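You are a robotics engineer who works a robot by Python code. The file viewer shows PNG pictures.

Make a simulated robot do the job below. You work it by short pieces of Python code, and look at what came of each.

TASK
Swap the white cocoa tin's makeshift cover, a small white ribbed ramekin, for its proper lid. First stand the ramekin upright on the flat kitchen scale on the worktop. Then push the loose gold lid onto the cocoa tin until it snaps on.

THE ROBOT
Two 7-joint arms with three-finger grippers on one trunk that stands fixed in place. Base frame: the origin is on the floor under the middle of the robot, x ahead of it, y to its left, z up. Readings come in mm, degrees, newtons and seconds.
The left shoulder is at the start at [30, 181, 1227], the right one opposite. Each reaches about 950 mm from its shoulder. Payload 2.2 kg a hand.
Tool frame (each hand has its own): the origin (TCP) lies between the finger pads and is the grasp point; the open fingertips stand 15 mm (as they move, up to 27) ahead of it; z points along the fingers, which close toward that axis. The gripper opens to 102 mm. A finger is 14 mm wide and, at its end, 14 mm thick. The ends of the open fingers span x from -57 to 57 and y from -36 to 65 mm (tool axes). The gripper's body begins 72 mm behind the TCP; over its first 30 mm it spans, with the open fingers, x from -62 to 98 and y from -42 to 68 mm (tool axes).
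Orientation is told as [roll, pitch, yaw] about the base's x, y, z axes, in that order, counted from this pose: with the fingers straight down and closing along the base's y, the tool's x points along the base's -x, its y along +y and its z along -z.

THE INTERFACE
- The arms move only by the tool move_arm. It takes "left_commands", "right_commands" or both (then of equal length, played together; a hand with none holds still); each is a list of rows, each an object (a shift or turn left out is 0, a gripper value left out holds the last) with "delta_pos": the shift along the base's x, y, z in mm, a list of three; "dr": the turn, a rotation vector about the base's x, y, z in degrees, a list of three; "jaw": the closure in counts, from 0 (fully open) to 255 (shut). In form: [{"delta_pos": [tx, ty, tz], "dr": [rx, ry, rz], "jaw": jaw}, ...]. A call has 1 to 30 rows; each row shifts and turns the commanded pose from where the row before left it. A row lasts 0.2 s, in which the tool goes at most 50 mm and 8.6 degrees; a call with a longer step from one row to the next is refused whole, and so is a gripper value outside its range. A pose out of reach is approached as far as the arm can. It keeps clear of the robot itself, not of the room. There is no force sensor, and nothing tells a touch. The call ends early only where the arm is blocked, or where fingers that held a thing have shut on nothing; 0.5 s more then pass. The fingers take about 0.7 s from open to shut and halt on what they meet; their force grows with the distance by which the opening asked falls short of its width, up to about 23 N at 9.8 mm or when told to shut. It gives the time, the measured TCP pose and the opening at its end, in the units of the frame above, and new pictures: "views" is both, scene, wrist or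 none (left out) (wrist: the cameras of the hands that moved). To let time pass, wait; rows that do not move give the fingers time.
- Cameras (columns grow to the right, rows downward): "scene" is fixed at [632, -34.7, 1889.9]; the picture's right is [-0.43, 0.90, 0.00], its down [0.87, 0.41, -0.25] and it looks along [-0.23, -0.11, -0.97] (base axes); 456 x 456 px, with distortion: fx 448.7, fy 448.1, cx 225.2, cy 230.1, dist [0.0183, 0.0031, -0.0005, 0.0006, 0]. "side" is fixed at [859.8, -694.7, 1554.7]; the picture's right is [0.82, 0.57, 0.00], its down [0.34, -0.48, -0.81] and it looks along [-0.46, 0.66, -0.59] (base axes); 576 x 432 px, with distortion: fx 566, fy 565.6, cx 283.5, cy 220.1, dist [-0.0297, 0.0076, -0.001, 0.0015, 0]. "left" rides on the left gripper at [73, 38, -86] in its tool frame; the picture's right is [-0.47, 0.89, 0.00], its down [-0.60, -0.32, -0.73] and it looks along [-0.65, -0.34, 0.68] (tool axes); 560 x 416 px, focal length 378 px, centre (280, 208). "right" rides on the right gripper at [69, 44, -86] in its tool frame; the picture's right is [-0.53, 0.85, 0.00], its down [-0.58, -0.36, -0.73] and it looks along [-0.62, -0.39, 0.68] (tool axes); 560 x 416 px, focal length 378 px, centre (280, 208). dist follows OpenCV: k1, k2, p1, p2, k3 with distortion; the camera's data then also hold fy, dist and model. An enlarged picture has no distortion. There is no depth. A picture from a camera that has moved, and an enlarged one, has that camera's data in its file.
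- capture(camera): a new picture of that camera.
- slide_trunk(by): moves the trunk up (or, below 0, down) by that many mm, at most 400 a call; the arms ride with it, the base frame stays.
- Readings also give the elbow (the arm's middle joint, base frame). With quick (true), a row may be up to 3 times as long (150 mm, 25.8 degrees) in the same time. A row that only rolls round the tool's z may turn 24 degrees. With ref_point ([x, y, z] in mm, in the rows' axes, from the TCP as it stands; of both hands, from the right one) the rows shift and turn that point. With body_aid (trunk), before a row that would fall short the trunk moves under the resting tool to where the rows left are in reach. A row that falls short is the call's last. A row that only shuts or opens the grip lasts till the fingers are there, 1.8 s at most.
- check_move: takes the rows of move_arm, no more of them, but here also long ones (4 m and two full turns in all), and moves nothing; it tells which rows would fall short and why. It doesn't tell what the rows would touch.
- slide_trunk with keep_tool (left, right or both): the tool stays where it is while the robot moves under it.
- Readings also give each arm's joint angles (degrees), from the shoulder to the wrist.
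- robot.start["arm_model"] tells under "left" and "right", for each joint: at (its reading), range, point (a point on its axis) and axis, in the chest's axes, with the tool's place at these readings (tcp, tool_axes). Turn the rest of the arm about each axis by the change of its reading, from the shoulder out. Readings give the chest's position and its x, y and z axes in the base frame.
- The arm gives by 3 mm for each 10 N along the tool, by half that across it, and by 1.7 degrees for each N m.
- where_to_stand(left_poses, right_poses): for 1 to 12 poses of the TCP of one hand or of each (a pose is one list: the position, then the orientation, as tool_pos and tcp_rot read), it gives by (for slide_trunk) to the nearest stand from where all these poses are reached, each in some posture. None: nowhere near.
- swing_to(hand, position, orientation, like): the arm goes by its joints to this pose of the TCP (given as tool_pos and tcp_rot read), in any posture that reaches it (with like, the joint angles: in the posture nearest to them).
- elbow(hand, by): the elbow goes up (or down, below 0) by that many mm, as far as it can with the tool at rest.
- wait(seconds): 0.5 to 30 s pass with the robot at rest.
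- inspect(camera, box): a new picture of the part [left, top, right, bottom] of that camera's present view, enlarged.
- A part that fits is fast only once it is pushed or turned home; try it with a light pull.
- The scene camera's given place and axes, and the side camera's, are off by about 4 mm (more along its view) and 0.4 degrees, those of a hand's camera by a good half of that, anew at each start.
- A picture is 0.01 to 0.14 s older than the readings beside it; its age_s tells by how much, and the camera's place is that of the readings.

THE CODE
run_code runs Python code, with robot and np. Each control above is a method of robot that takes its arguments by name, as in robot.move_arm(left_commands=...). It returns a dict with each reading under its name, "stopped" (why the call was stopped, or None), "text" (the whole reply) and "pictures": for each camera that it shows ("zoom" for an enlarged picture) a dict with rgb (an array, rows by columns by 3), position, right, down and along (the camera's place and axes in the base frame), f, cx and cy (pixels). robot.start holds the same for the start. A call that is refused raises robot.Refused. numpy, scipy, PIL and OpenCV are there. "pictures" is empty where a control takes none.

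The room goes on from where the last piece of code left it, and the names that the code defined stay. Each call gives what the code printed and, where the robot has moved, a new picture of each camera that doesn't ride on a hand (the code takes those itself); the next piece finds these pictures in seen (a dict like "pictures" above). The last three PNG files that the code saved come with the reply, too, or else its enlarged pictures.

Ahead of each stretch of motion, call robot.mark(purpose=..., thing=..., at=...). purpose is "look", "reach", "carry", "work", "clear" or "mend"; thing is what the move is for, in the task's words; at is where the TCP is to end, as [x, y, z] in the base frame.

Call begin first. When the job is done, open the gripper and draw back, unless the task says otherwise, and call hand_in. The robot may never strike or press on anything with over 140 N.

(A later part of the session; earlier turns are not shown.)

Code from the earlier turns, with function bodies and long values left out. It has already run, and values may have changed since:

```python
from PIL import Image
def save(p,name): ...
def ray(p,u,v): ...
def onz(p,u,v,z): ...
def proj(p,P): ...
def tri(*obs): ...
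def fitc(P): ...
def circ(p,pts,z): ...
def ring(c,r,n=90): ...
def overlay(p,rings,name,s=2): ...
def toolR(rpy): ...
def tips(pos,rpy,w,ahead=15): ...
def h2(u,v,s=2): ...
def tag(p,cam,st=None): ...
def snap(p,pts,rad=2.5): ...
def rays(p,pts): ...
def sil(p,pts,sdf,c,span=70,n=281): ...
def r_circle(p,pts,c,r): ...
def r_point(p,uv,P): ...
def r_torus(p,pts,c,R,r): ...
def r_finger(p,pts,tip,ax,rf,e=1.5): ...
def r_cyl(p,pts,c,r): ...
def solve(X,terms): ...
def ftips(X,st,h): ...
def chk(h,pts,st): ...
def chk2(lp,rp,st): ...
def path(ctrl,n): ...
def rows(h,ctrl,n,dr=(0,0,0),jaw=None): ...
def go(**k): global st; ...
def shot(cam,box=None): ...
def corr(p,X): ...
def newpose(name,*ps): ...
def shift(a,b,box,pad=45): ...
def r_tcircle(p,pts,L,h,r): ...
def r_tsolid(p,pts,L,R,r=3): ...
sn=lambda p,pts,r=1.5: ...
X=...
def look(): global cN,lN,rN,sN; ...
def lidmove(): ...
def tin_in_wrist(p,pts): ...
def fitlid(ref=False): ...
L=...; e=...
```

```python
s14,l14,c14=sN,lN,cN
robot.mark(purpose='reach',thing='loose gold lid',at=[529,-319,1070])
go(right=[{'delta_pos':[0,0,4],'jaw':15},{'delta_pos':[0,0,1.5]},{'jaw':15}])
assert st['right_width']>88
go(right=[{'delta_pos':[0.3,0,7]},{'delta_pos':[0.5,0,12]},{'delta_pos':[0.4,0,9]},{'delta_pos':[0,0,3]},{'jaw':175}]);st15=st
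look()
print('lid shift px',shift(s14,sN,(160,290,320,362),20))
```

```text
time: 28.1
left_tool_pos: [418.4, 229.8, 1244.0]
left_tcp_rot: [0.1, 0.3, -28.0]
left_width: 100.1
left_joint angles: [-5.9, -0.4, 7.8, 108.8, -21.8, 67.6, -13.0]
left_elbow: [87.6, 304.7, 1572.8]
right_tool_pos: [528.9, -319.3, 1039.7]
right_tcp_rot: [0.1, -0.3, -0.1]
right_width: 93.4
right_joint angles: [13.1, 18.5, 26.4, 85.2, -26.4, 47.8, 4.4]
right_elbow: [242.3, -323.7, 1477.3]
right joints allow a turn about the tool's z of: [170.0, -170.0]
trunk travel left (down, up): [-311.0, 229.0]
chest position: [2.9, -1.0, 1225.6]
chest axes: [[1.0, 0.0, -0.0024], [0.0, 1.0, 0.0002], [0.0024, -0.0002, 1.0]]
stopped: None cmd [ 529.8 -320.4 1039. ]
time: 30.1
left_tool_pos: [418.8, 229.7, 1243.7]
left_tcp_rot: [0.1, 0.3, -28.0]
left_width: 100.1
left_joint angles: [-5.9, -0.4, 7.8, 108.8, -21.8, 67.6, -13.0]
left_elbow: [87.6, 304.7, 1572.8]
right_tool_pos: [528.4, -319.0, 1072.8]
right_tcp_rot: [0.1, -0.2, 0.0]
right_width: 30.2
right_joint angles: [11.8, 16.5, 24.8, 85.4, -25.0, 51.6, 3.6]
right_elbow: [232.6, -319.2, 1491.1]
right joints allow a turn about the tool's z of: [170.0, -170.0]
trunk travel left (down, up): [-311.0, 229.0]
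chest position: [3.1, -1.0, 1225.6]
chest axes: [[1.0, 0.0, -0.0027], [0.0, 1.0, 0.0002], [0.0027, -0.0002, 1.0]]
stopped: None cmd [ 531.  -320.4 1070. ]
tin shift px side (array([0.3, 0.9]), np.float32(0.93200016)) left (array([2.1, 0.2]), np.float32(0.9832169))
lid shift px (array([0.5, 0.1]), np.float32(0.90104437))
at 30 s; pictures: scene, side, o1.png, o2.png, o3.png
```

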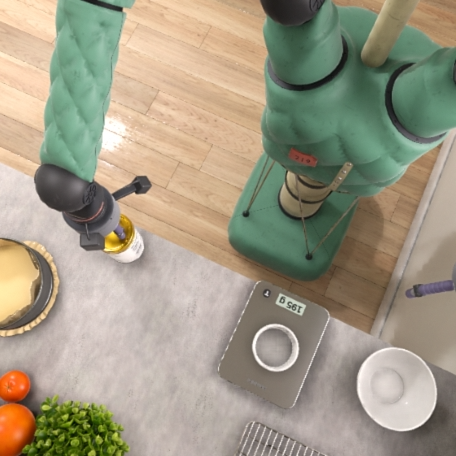

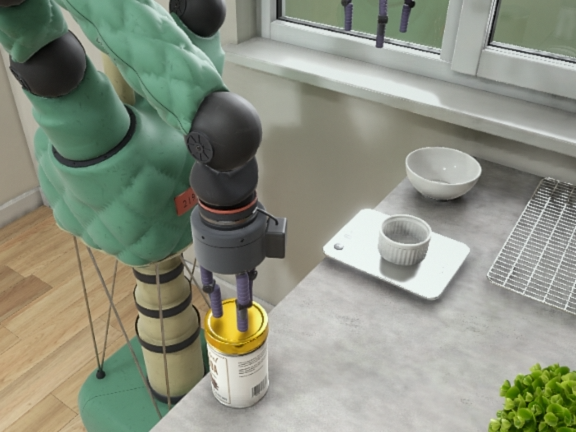

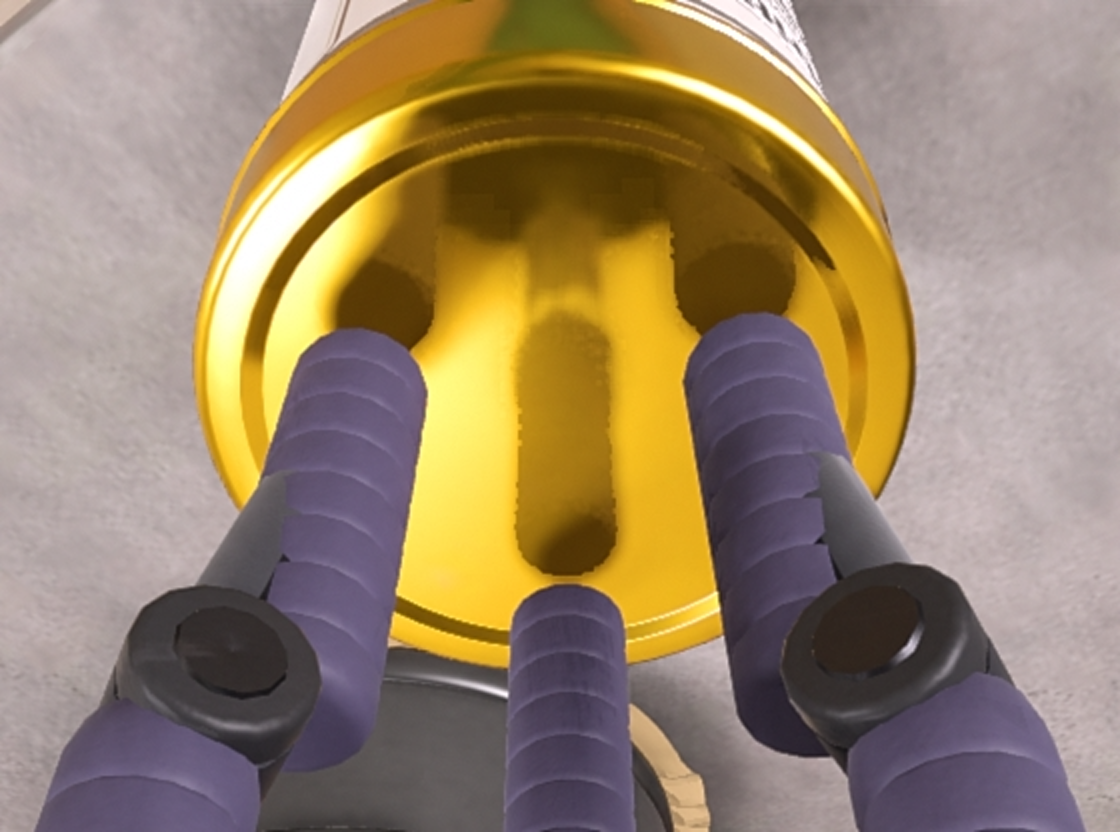

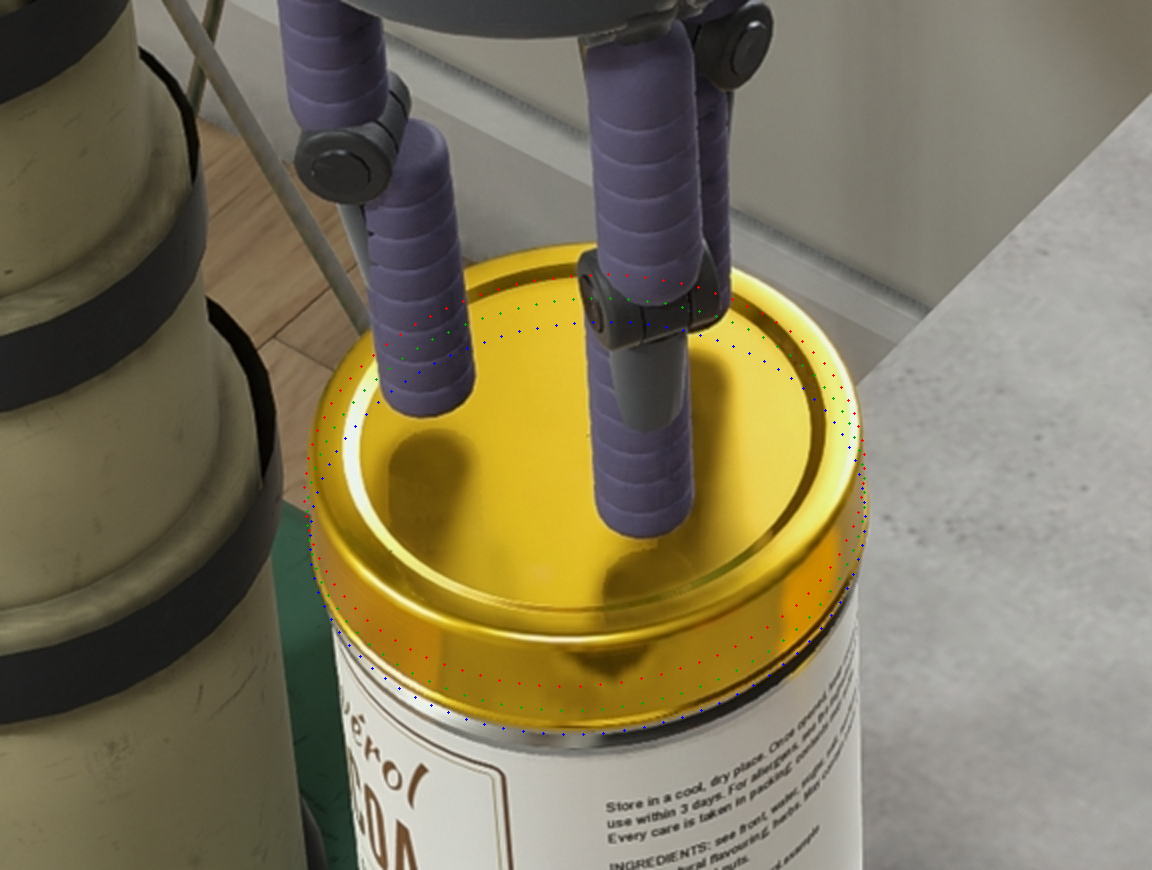

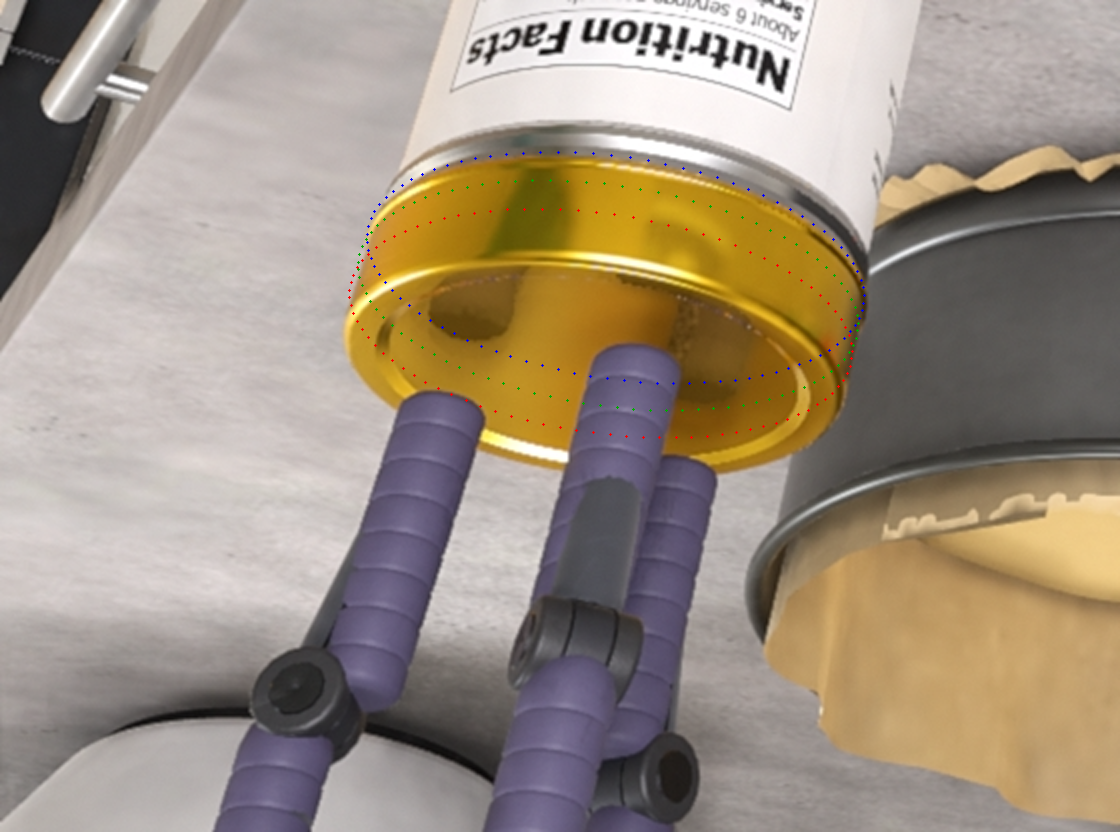

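```python
s15,l15=sN,lN
robot.mark(purpose='work',thing='loose gold lid',at=[529,-319,1062])
go(right=[{'delta_pos':[0,0,-d]} for d in(3,4,4,4,4,3,2)]+[{'delta_pos':[0,0,0]}]);st16=st
look()
print('lid shift px side',shift(s15,sN,(160,300,290,362),20),'left',shift(l15,lN,(180,78,290,135),20))
```

```text
time: 31.9
left_tool_pos: [416.0, 231.4, 1243.8]
left_tcp_rot: [0.1, 0.2, -28.0]
left_width: 100.1
left_joint angles: [-5.7, 0.1, 7.9, 108.5, -21.8, 67.5, -13.1]
left_elbow: [92.5, 298.9, 1574.7]
right_tool_pos: [529.0, -319.2, 1065.6]
right_tcp_rot: [0.1, -0.2, -0.1]
right_width: 30.3
right_joint angles: [12.2, 17.9, 24.9, 84.3, -25.3, 51.2, 3.6]
right_elbow: [239.7, -322.2, 1483.0]
right joints allow a turn about the tool's z of: [170.0, -170.0]
trunk travel left (down, up): [-311.0, 229.0]
chest position: [-1.4, 1.6, 1226.7]
chest axes: [[1.0, -0.0001, 0.0005], [0.0001, 1.0, -0.0014], [-0.0005, 0.0014, 1.0]]
stopped: None cmd [ 531.  -320.4 1046. ]
tin shift px side (array([1. , 1.3]), np.float32(0.9265381)) left (array([5.5, 1.4]), np.float32(0.9424326))
lid shift px side (array([0.7, 1.1]), np.float32(0.98435926)) left (array([3.9, 0.9]), np.float32(0.99750584))
at 32 s; pictures: scene, side, o1.png, o2.png, o3.png
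```

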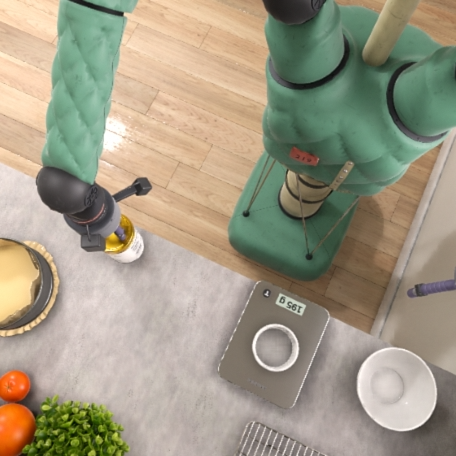

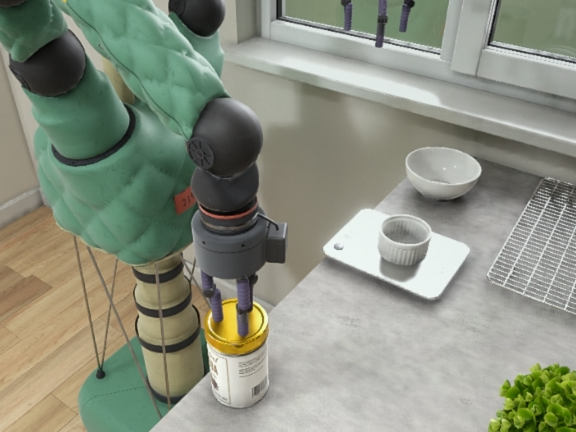

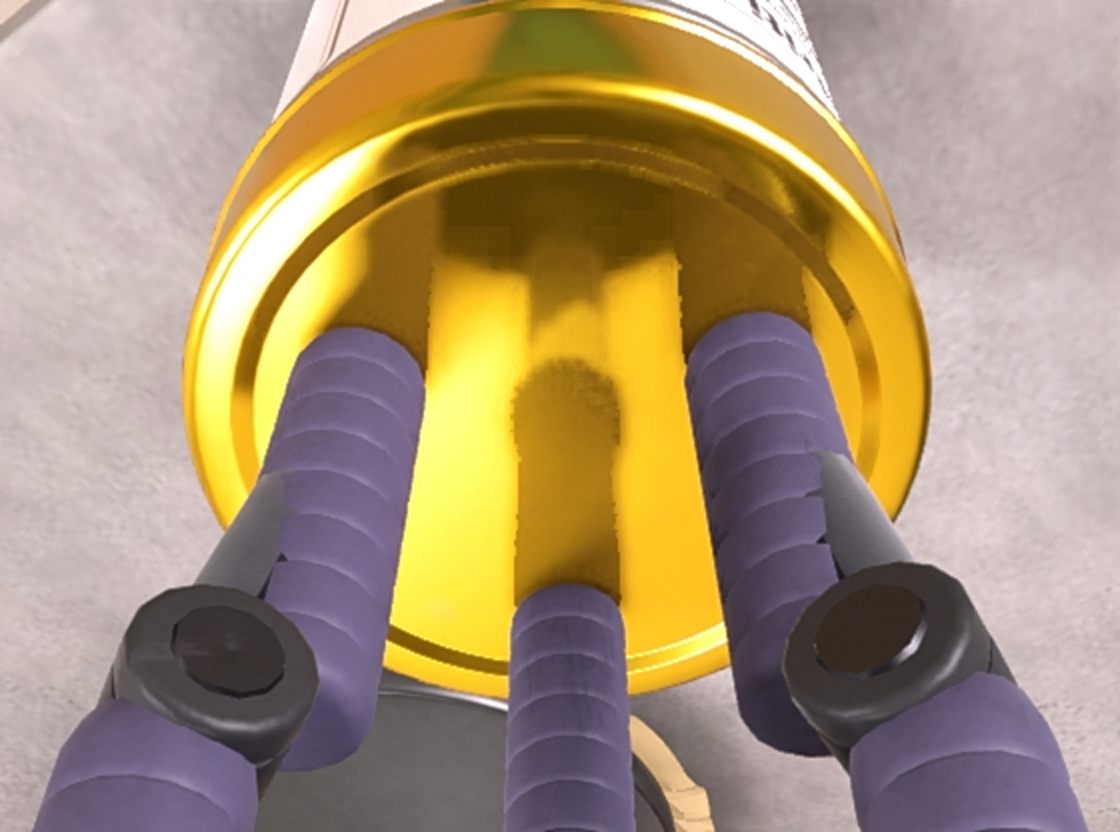

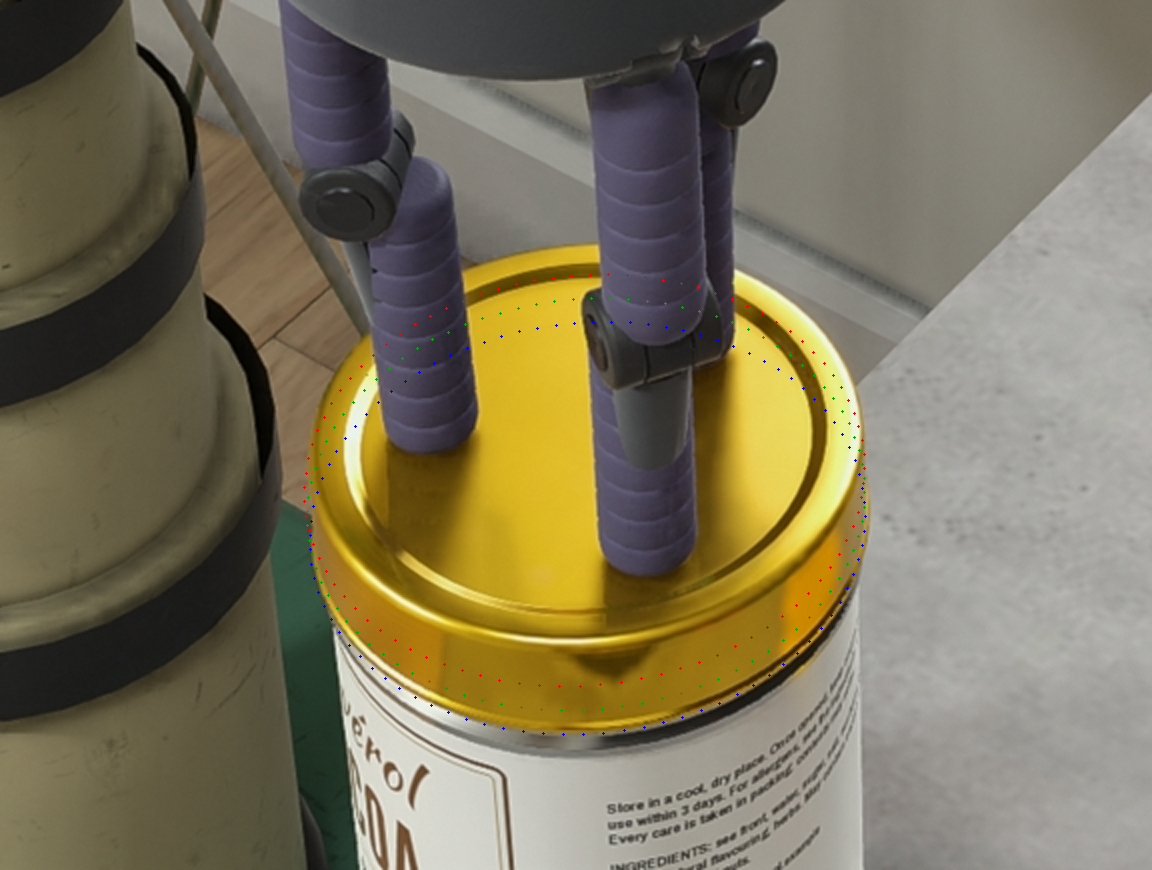

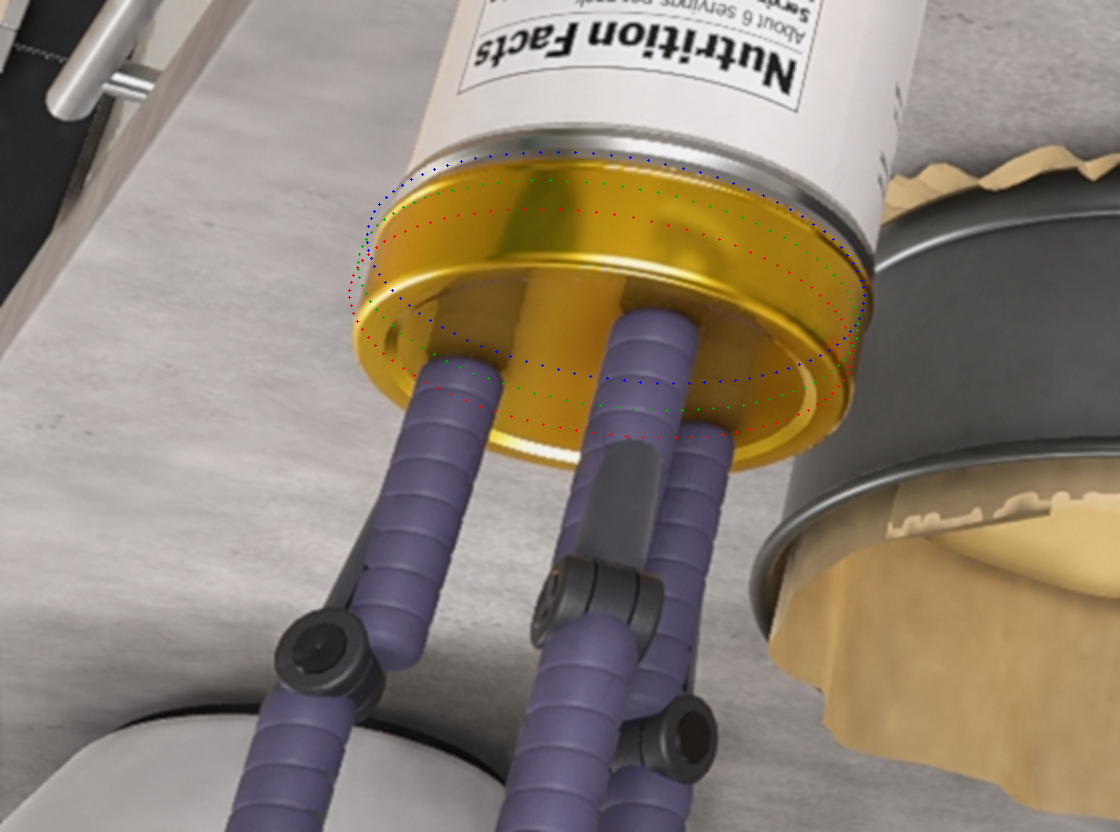

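```python
robot.mark(purpose='reach',thing='gold lid on the cocoa tin',at=[528,-319,1045])
go(right=[{'delta_pos':[0,0,6]},{'delta_pos':[0,0,9]},{'delta_pos':[0,0,6]},{'jaw':10}])
assert st['right_width']>92
go(right=rows('right',[[530,-320.4,1042]],3));st17=st
look()
b17=shot('side',[180,290,300,420]);bl17=shot('left',[90,240,210,370])
```

```text
time: 33.7
left_tool_pos: [418.9, 230.0, 1244.2]
left_tcp_rot: [0.1, 0.3, -28.0]
left_width: 100.1
left_joint angles: [-5.8, -0.3, 7.8, 108.7, -21.8, 67.6, -13.2]
left_elbow: [92.6, 304.5, 1572.0]
right_tool_pos: [529.5, -319.0, 1069.4]
right_tcp_rot: [0.1, -0.2, -0.1]
right_width: 95.7
right_joint angles: [11.8, 16.7, 25.1, 85.3, -25.5, 51.1, 4.1]
right_elbow: [232.4, -323.6, 1489.7]
right joints allow a turn about the tool's z of: [170.0, -170.0]
trunk travel left (down, up): [-311.0, 229.0]
chest position: [3.2, 0.3, 1226.1]
chest axes: [[1.0, 0.0, -0.0026], [0.0, 1.0, 0.0002], [0.0026, -0.0002, 1.0]]
stopped: None cmd [ 531.  -320.4 1067. ]
time: 34.7
left_tool_pos: [419.0, 229.9, 1244.1]
left_tcp_rot: [0.1, 0.3, -28.0]
left_width: 100.1
left_joint angles: [-5.8, -0.3, 7.8, 108.7, -21.8, 67.6, -13.1]
left_elbow: [92.6, 304.5, 1572.0]
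right_tool_pos: [526.0, -319.8, 1045.3]
right_tcp_rot: [0.1, -0.2, -0.1]
right_width: 95.7
right_joint angles: [12.9, 18.0, 26.4, 85.4, -26.5, 48.4, 4.6]
right_elbow: [239.7, -324.3, 1478.7]
right joints allow a turn about the tool's z of: [170.0, -170.0]
trunk travel left (down, up): [-311.0, 229.0]
chest position: [3.3, 0.2, 1226.1]
chest axes: [[1.0, 0.0, -0.0027], [0.0, 1.0, 0.0003], [0.0027, -0.0003, 1.0]]
stopped: None cmd [ 530.  -320.4 1042. ]
tin shift px side (array([0.8, 1. ]), np.float32(0.88044584)) left (array([0.9, 0.2]), np.float32(0.98089284))
at 35 s; pictures: scene, side, o1.png, o2.png, o3.png
```

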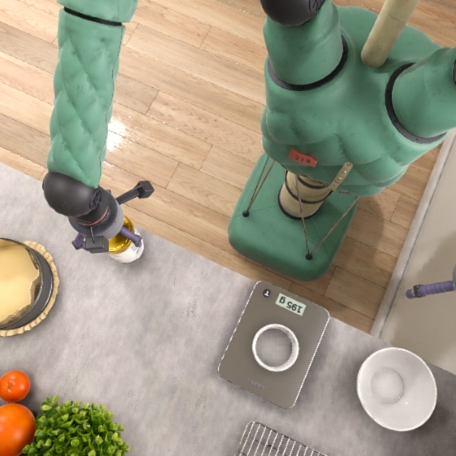

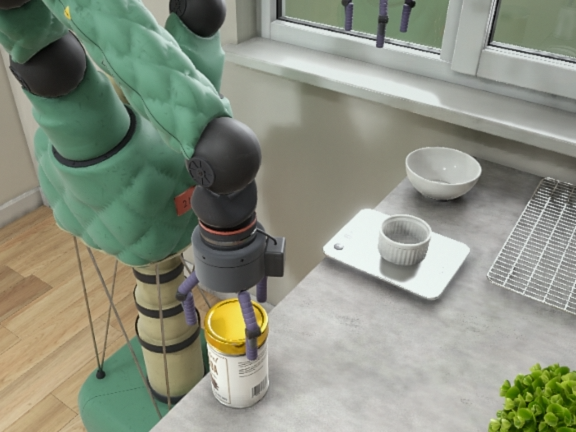

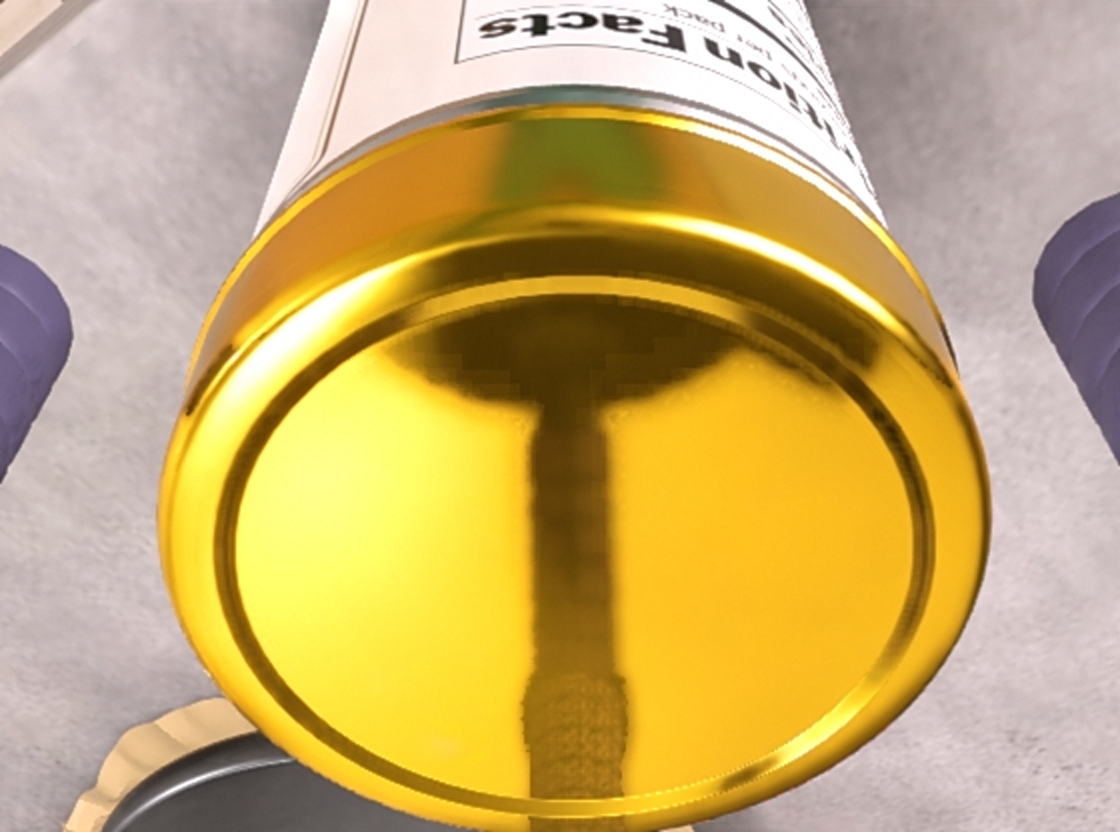

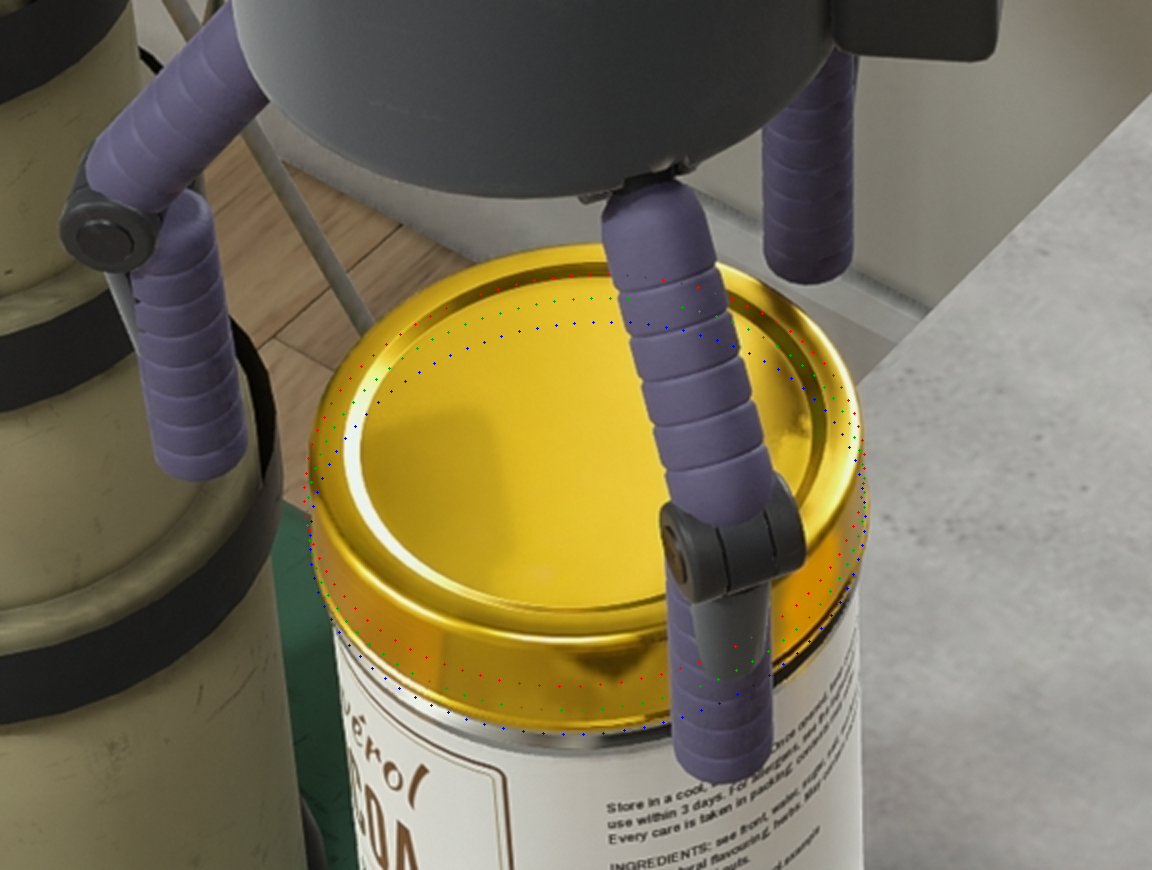

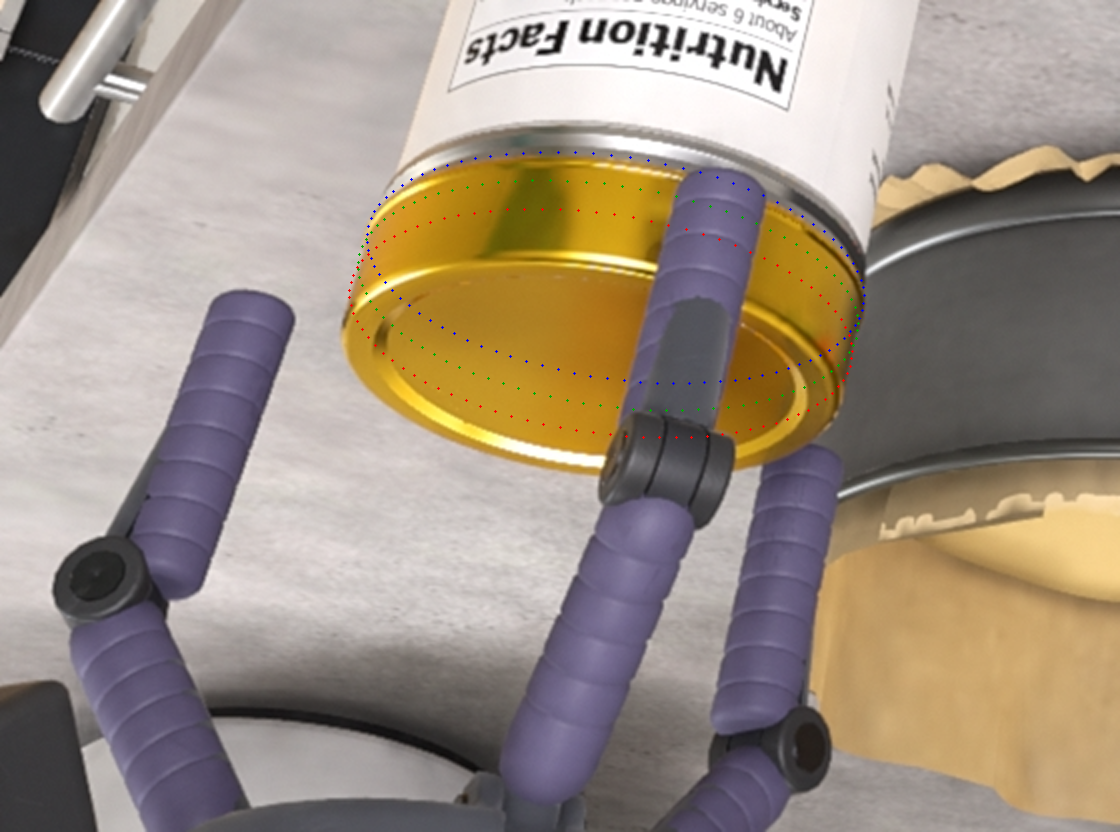

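```python
s17,l17=sN,lN
robot.mark(purpose='work',thing='gold lid on the cocoa tin',at=[528,-319,1053])
go(right=[{'delta_pos':[0.7,0.6,0],'jaw':255},{'jaw':255},{'delta_pos':[0,0,0]},{'delta_pos':[0,0,2]},{'delta_pos':[0,0,3.5]},{'delta_pos':[0,0,2.5]}]);st18=st
look()
b18=shot('side',[180,290,300,420])
print('lid px',shift(s17,sN,(160,300,290,362),30),'label px',shift(s17,sN,(290,395,420,430),30))
Image.fromarray(np.hstack([b17['rgb'],b18['rgb']]).astype('uint8')).save('o1.png')
```

```text
time: 37.3
left_tool_pos: [419.1, 229.7, 1244.1]
left_tcp_rot: [0.1, 0.3, -28.0]
left_width: 100.1
left_joint angles: [-5.8, -0.4, 7.8, 108.8, -21.8, 67.6, -13.1]
left_elbow: [88.4, 302.8, 1574.2]
right_tool_pos: [529.0, -317.6, 1053.4]
right_tcp_rot: [0.1, -0.1, -0.1]
right_width: 81.4
right_joint angles: [12.4, 17.6, 26.0, 85.2, -26.1, 49.4, 4.5]
right_elbow: [238.4, -323.5, 1480.6]
right joints allow a turn about the tool's z of: [170.0, -170.0]
trunk travel left (down, up): [-311.0, 229.0]
chest position: [3.6, 0.1, 1226.1]
chest axes: [[1.0, 0.0, -0.0029], [0.0, 1.0, 0.0004], [0.0029, -0.0004, 1.0]]
stopped: None cmd [ 530.7 -319.8 1050. ]
shift.<locals>.<lambda>() missing 3 required positional arguments: 'a', 'b', and 'c'
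lid px (array([ -2.6, -18.1]), np.float32(0.9672937)) label px (array([ -2.5, -15.9]), np.float32(0.8491087))
at 37 s; pictures: scene, side, o2.png, o3.png, o1.png
```

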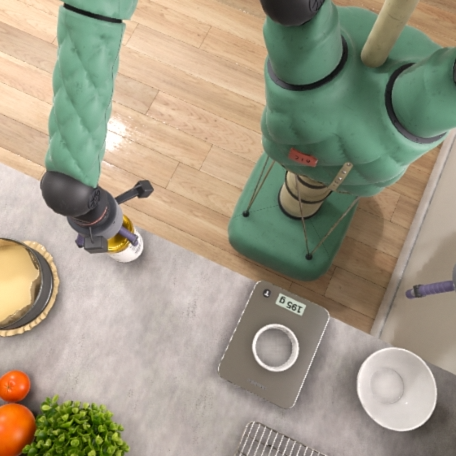

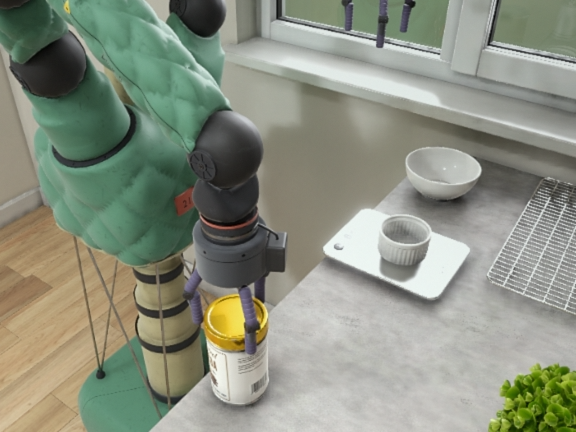

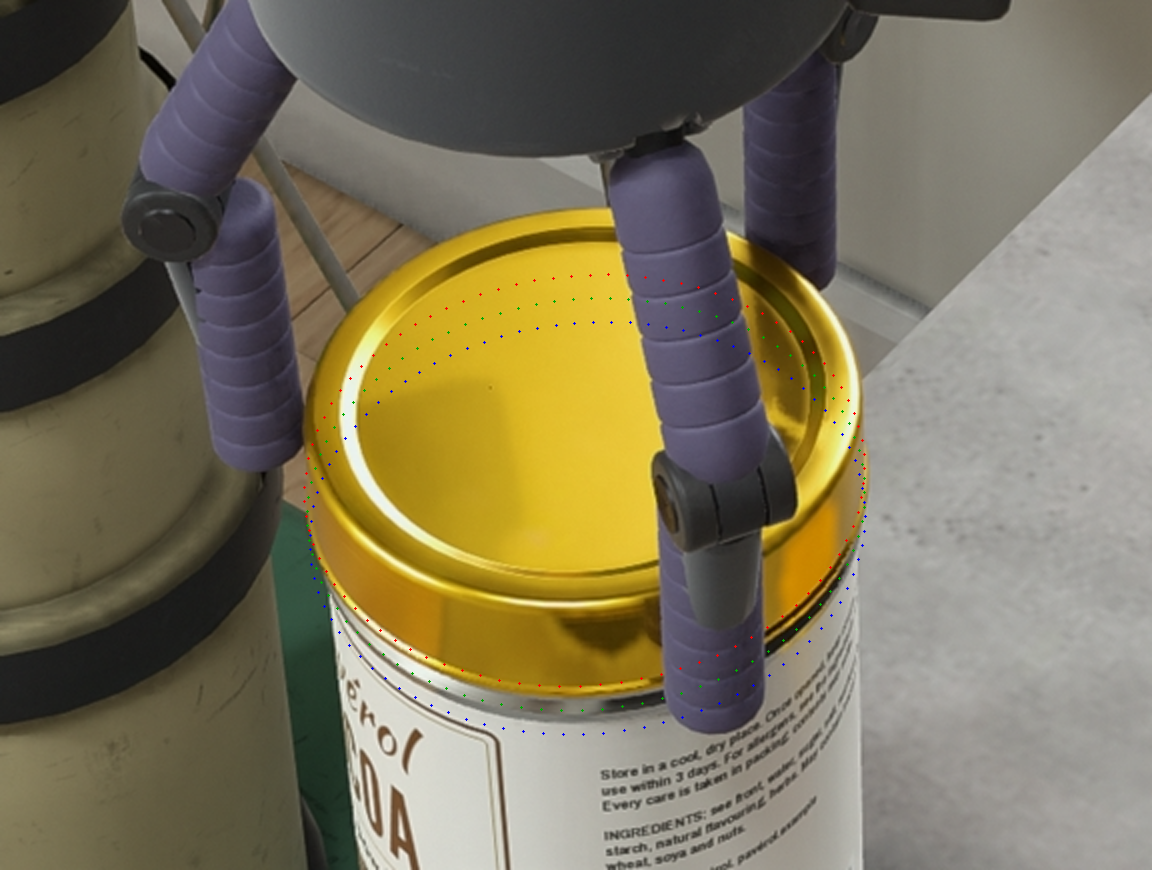

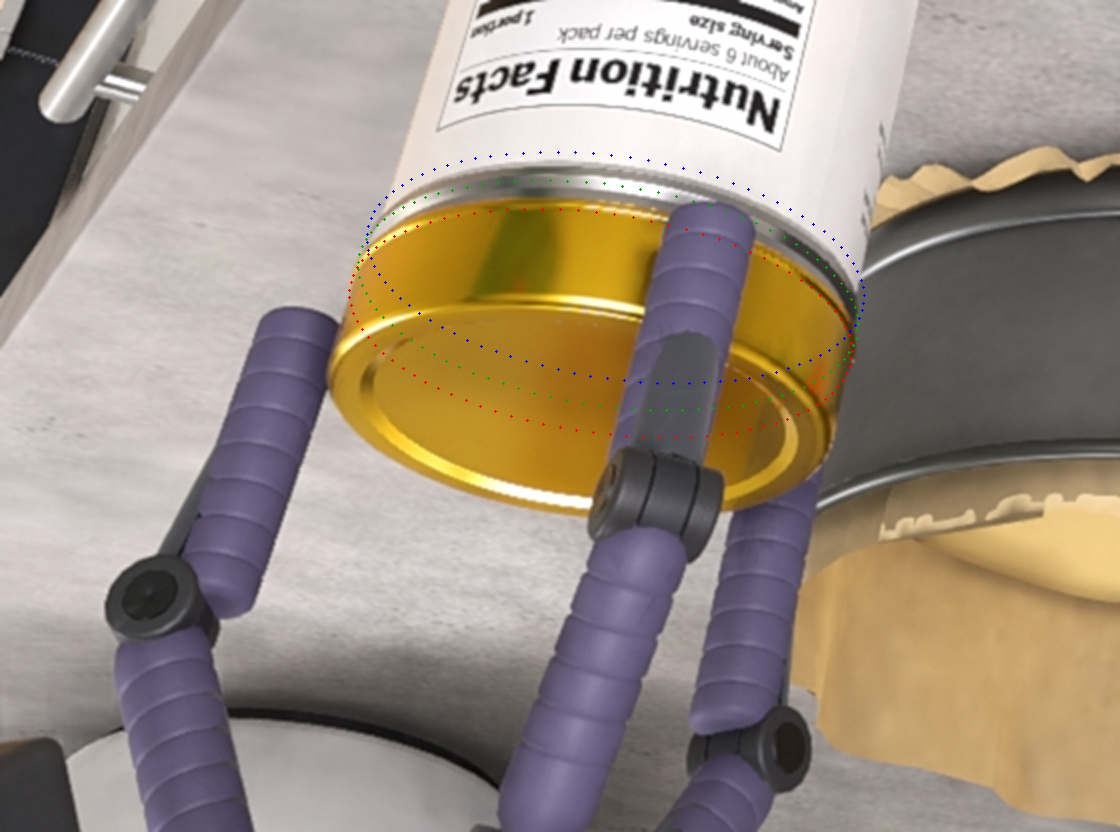

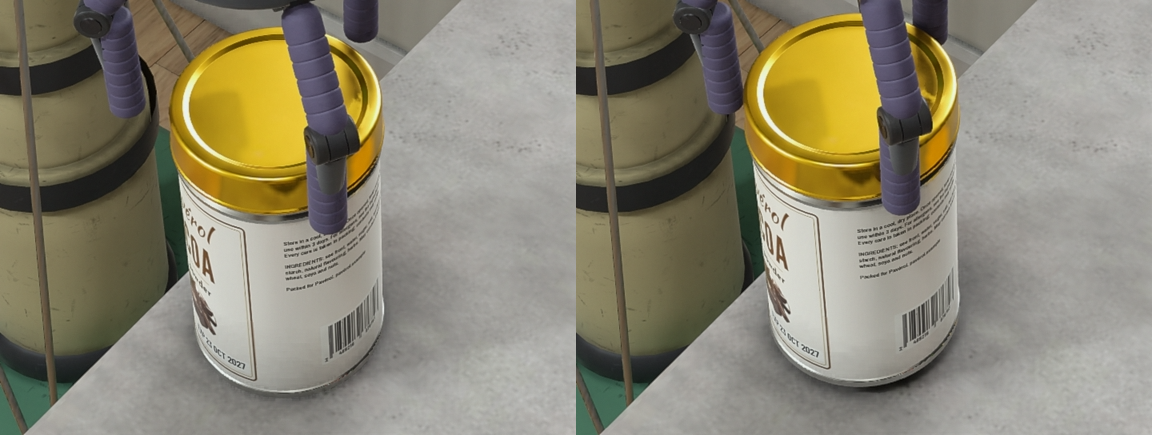

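```python
robot.mark(purpose='work',thing='white cocoa tin',at=[529,-319,1045])
go(right=[{'delta_pos':[0,0,-3]},{'delta_pos':[0,0,-3.3]},{'delta_pos':[0,0,-2]}])
robot.mark(purpose='clear',thing='white cocoa tin',at=[478,-350,1175])
go(right=[{'jaw':0}])
assert st['right_width']>97
go(right=rows('right',[[530.7,-319.8,1110],[525,-323,1140],[480,-350,1172]],6))
f1=shot('side',[180,280,300,420]);f2=shot('side',[320,185,480,310]);f3=shot('left',[90,240,210,370])
save(f1,'a.png');save(f2,'b.png');save(f3,'c.png')
```

```text
time: 38.1
left_tool_pos: [419.1, 229.8, 1244.0]
left_tcp_rot: [0.1, 0.3, -28.0]
left_width: 100.1
left_joint angles: [-5.8, -0.4, 7.8, 108.8, -21.8, 67.6, -13.1]
left_elbow: [88.4, 302.8, 1574.2]
right_tool_pos: [528.9, -317.7, 1045.2]
right_tcp_rot: [0.1, -0.1, -0.1]
right_width: 81.4
right_joint angles: [12.7, 18.2, 26.4, 85.1, -26.4, 48.6, 4.7]
right_elbow: [242.3, -325.0, 1479.7]
right joints allow a turn about the tool's z of: [170.0, -170.0]
trunk travel left (down, up): [-311.0, 229.0]
chest position: [3.6, 0.2, 1226.1]
chest axes: [[1.0, 0.0, -0.003], [0.0, 1.0, 0.0003], [0.003, -0.0003, 1.0]]
stopped: None cmd [ 530.7 -319.8 1041.7]
time: 39.0
left_tool_pos: [419.0, 229.9, 1244.0]
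left_tcp_rot: [0.1, 0.3, -28.0]
left_width: 100.1
left_joint angles: [-5.8, -0.3, 7.8, 108.7, -21.8, 67.6, -13.1]
left_elbow: [93.1, 301.0, 1578.2]
right_tool_pos: [528.1, -317.8, 1044.9]
right_tcp_rot: [0.1, -0.1, -0.1]
right_width: 100.1
right_joint angles: [12.7, 18.3, 26.4, 85.1, -26.4, 48.6, 4.7]
right_elbow: [242.3, -325.0, 1479.7]
right joints allow a turn about the tool's z of: [170.0, -170.0]
trunk travel left (down, up): [-311.0, 229.0]
chest position: [3.3, 0.3, 1226.1]
chest axes: [[1.0, 0.0, -0.0027], [0.0, 1.0, 0.0002], [0.0027, -0.0002, 1.0]]
stopped: None cmd [ 530.7 -319.8 1041.7]
time: 40.8
left_tool_pos: [419.4, 229.8, 1243.9]
left_tcp_rot: [0.0, 0.4, -28.0]
left_width: 100.1
left_joint angles: [-5.8, -0.2, 7.8, 108.6, -21.8, 67.6, -13.2]
left_elbow: [93.1, 301.0, 1578.2]
right_tool_pos: [477.0, -349.0, 1172.8]
right_tcp_rot: [0.2, -0.1, -0.1]
right_width: 100.1
right_joint angles: [12.3, 4.1, 20.7, 90.9, -22.3, 61.5, -2.0]
right_elbow: [155.8, -324.2, 1538.6]
right joints allow a turn about the tool's z of: [170.0, -170.0]
trunk travel left (down, up): [-311.0, 229.0]
chest position: [3.1, 0.2, 1226.1]
chest axes: [[1.0, 0.0001, -0.0025], [-0.0001, 1.0, 0.0003], [0.0025, -0.0003, 1.0]]
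stopped: None cmd [ 480. -350. 1172.]
at 41 s; pictures: scene, side, a.png, b.png, c.png
```

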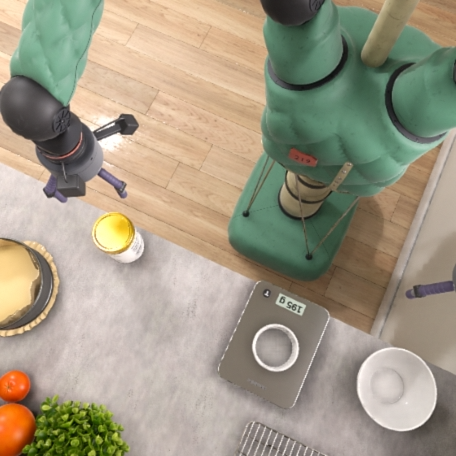

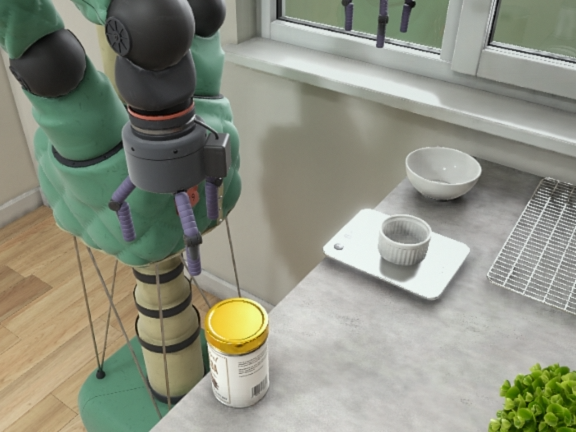

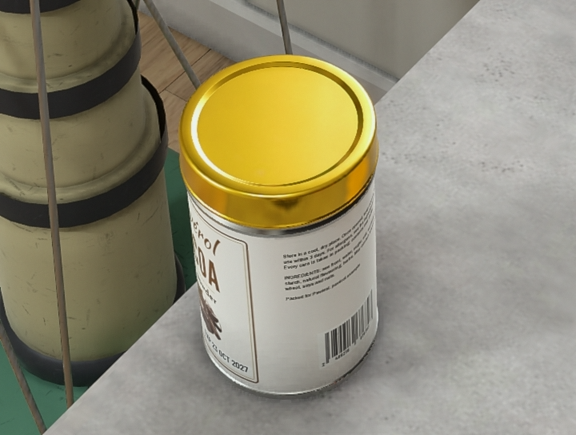

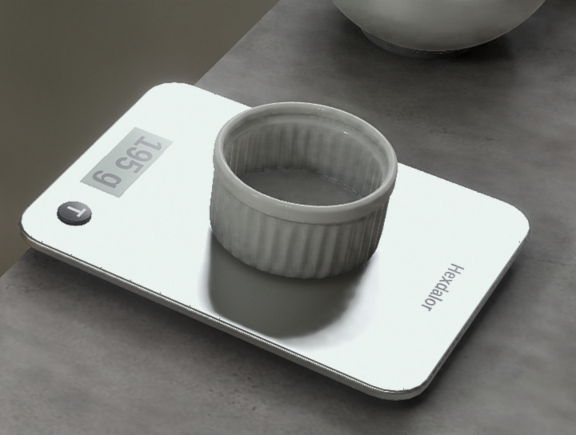

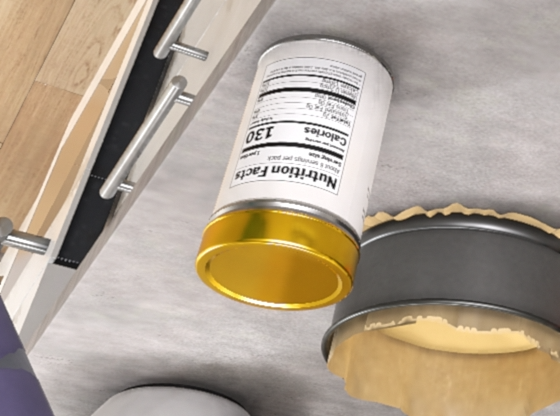

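Request:
hand_in()

```text
Handed in.
```

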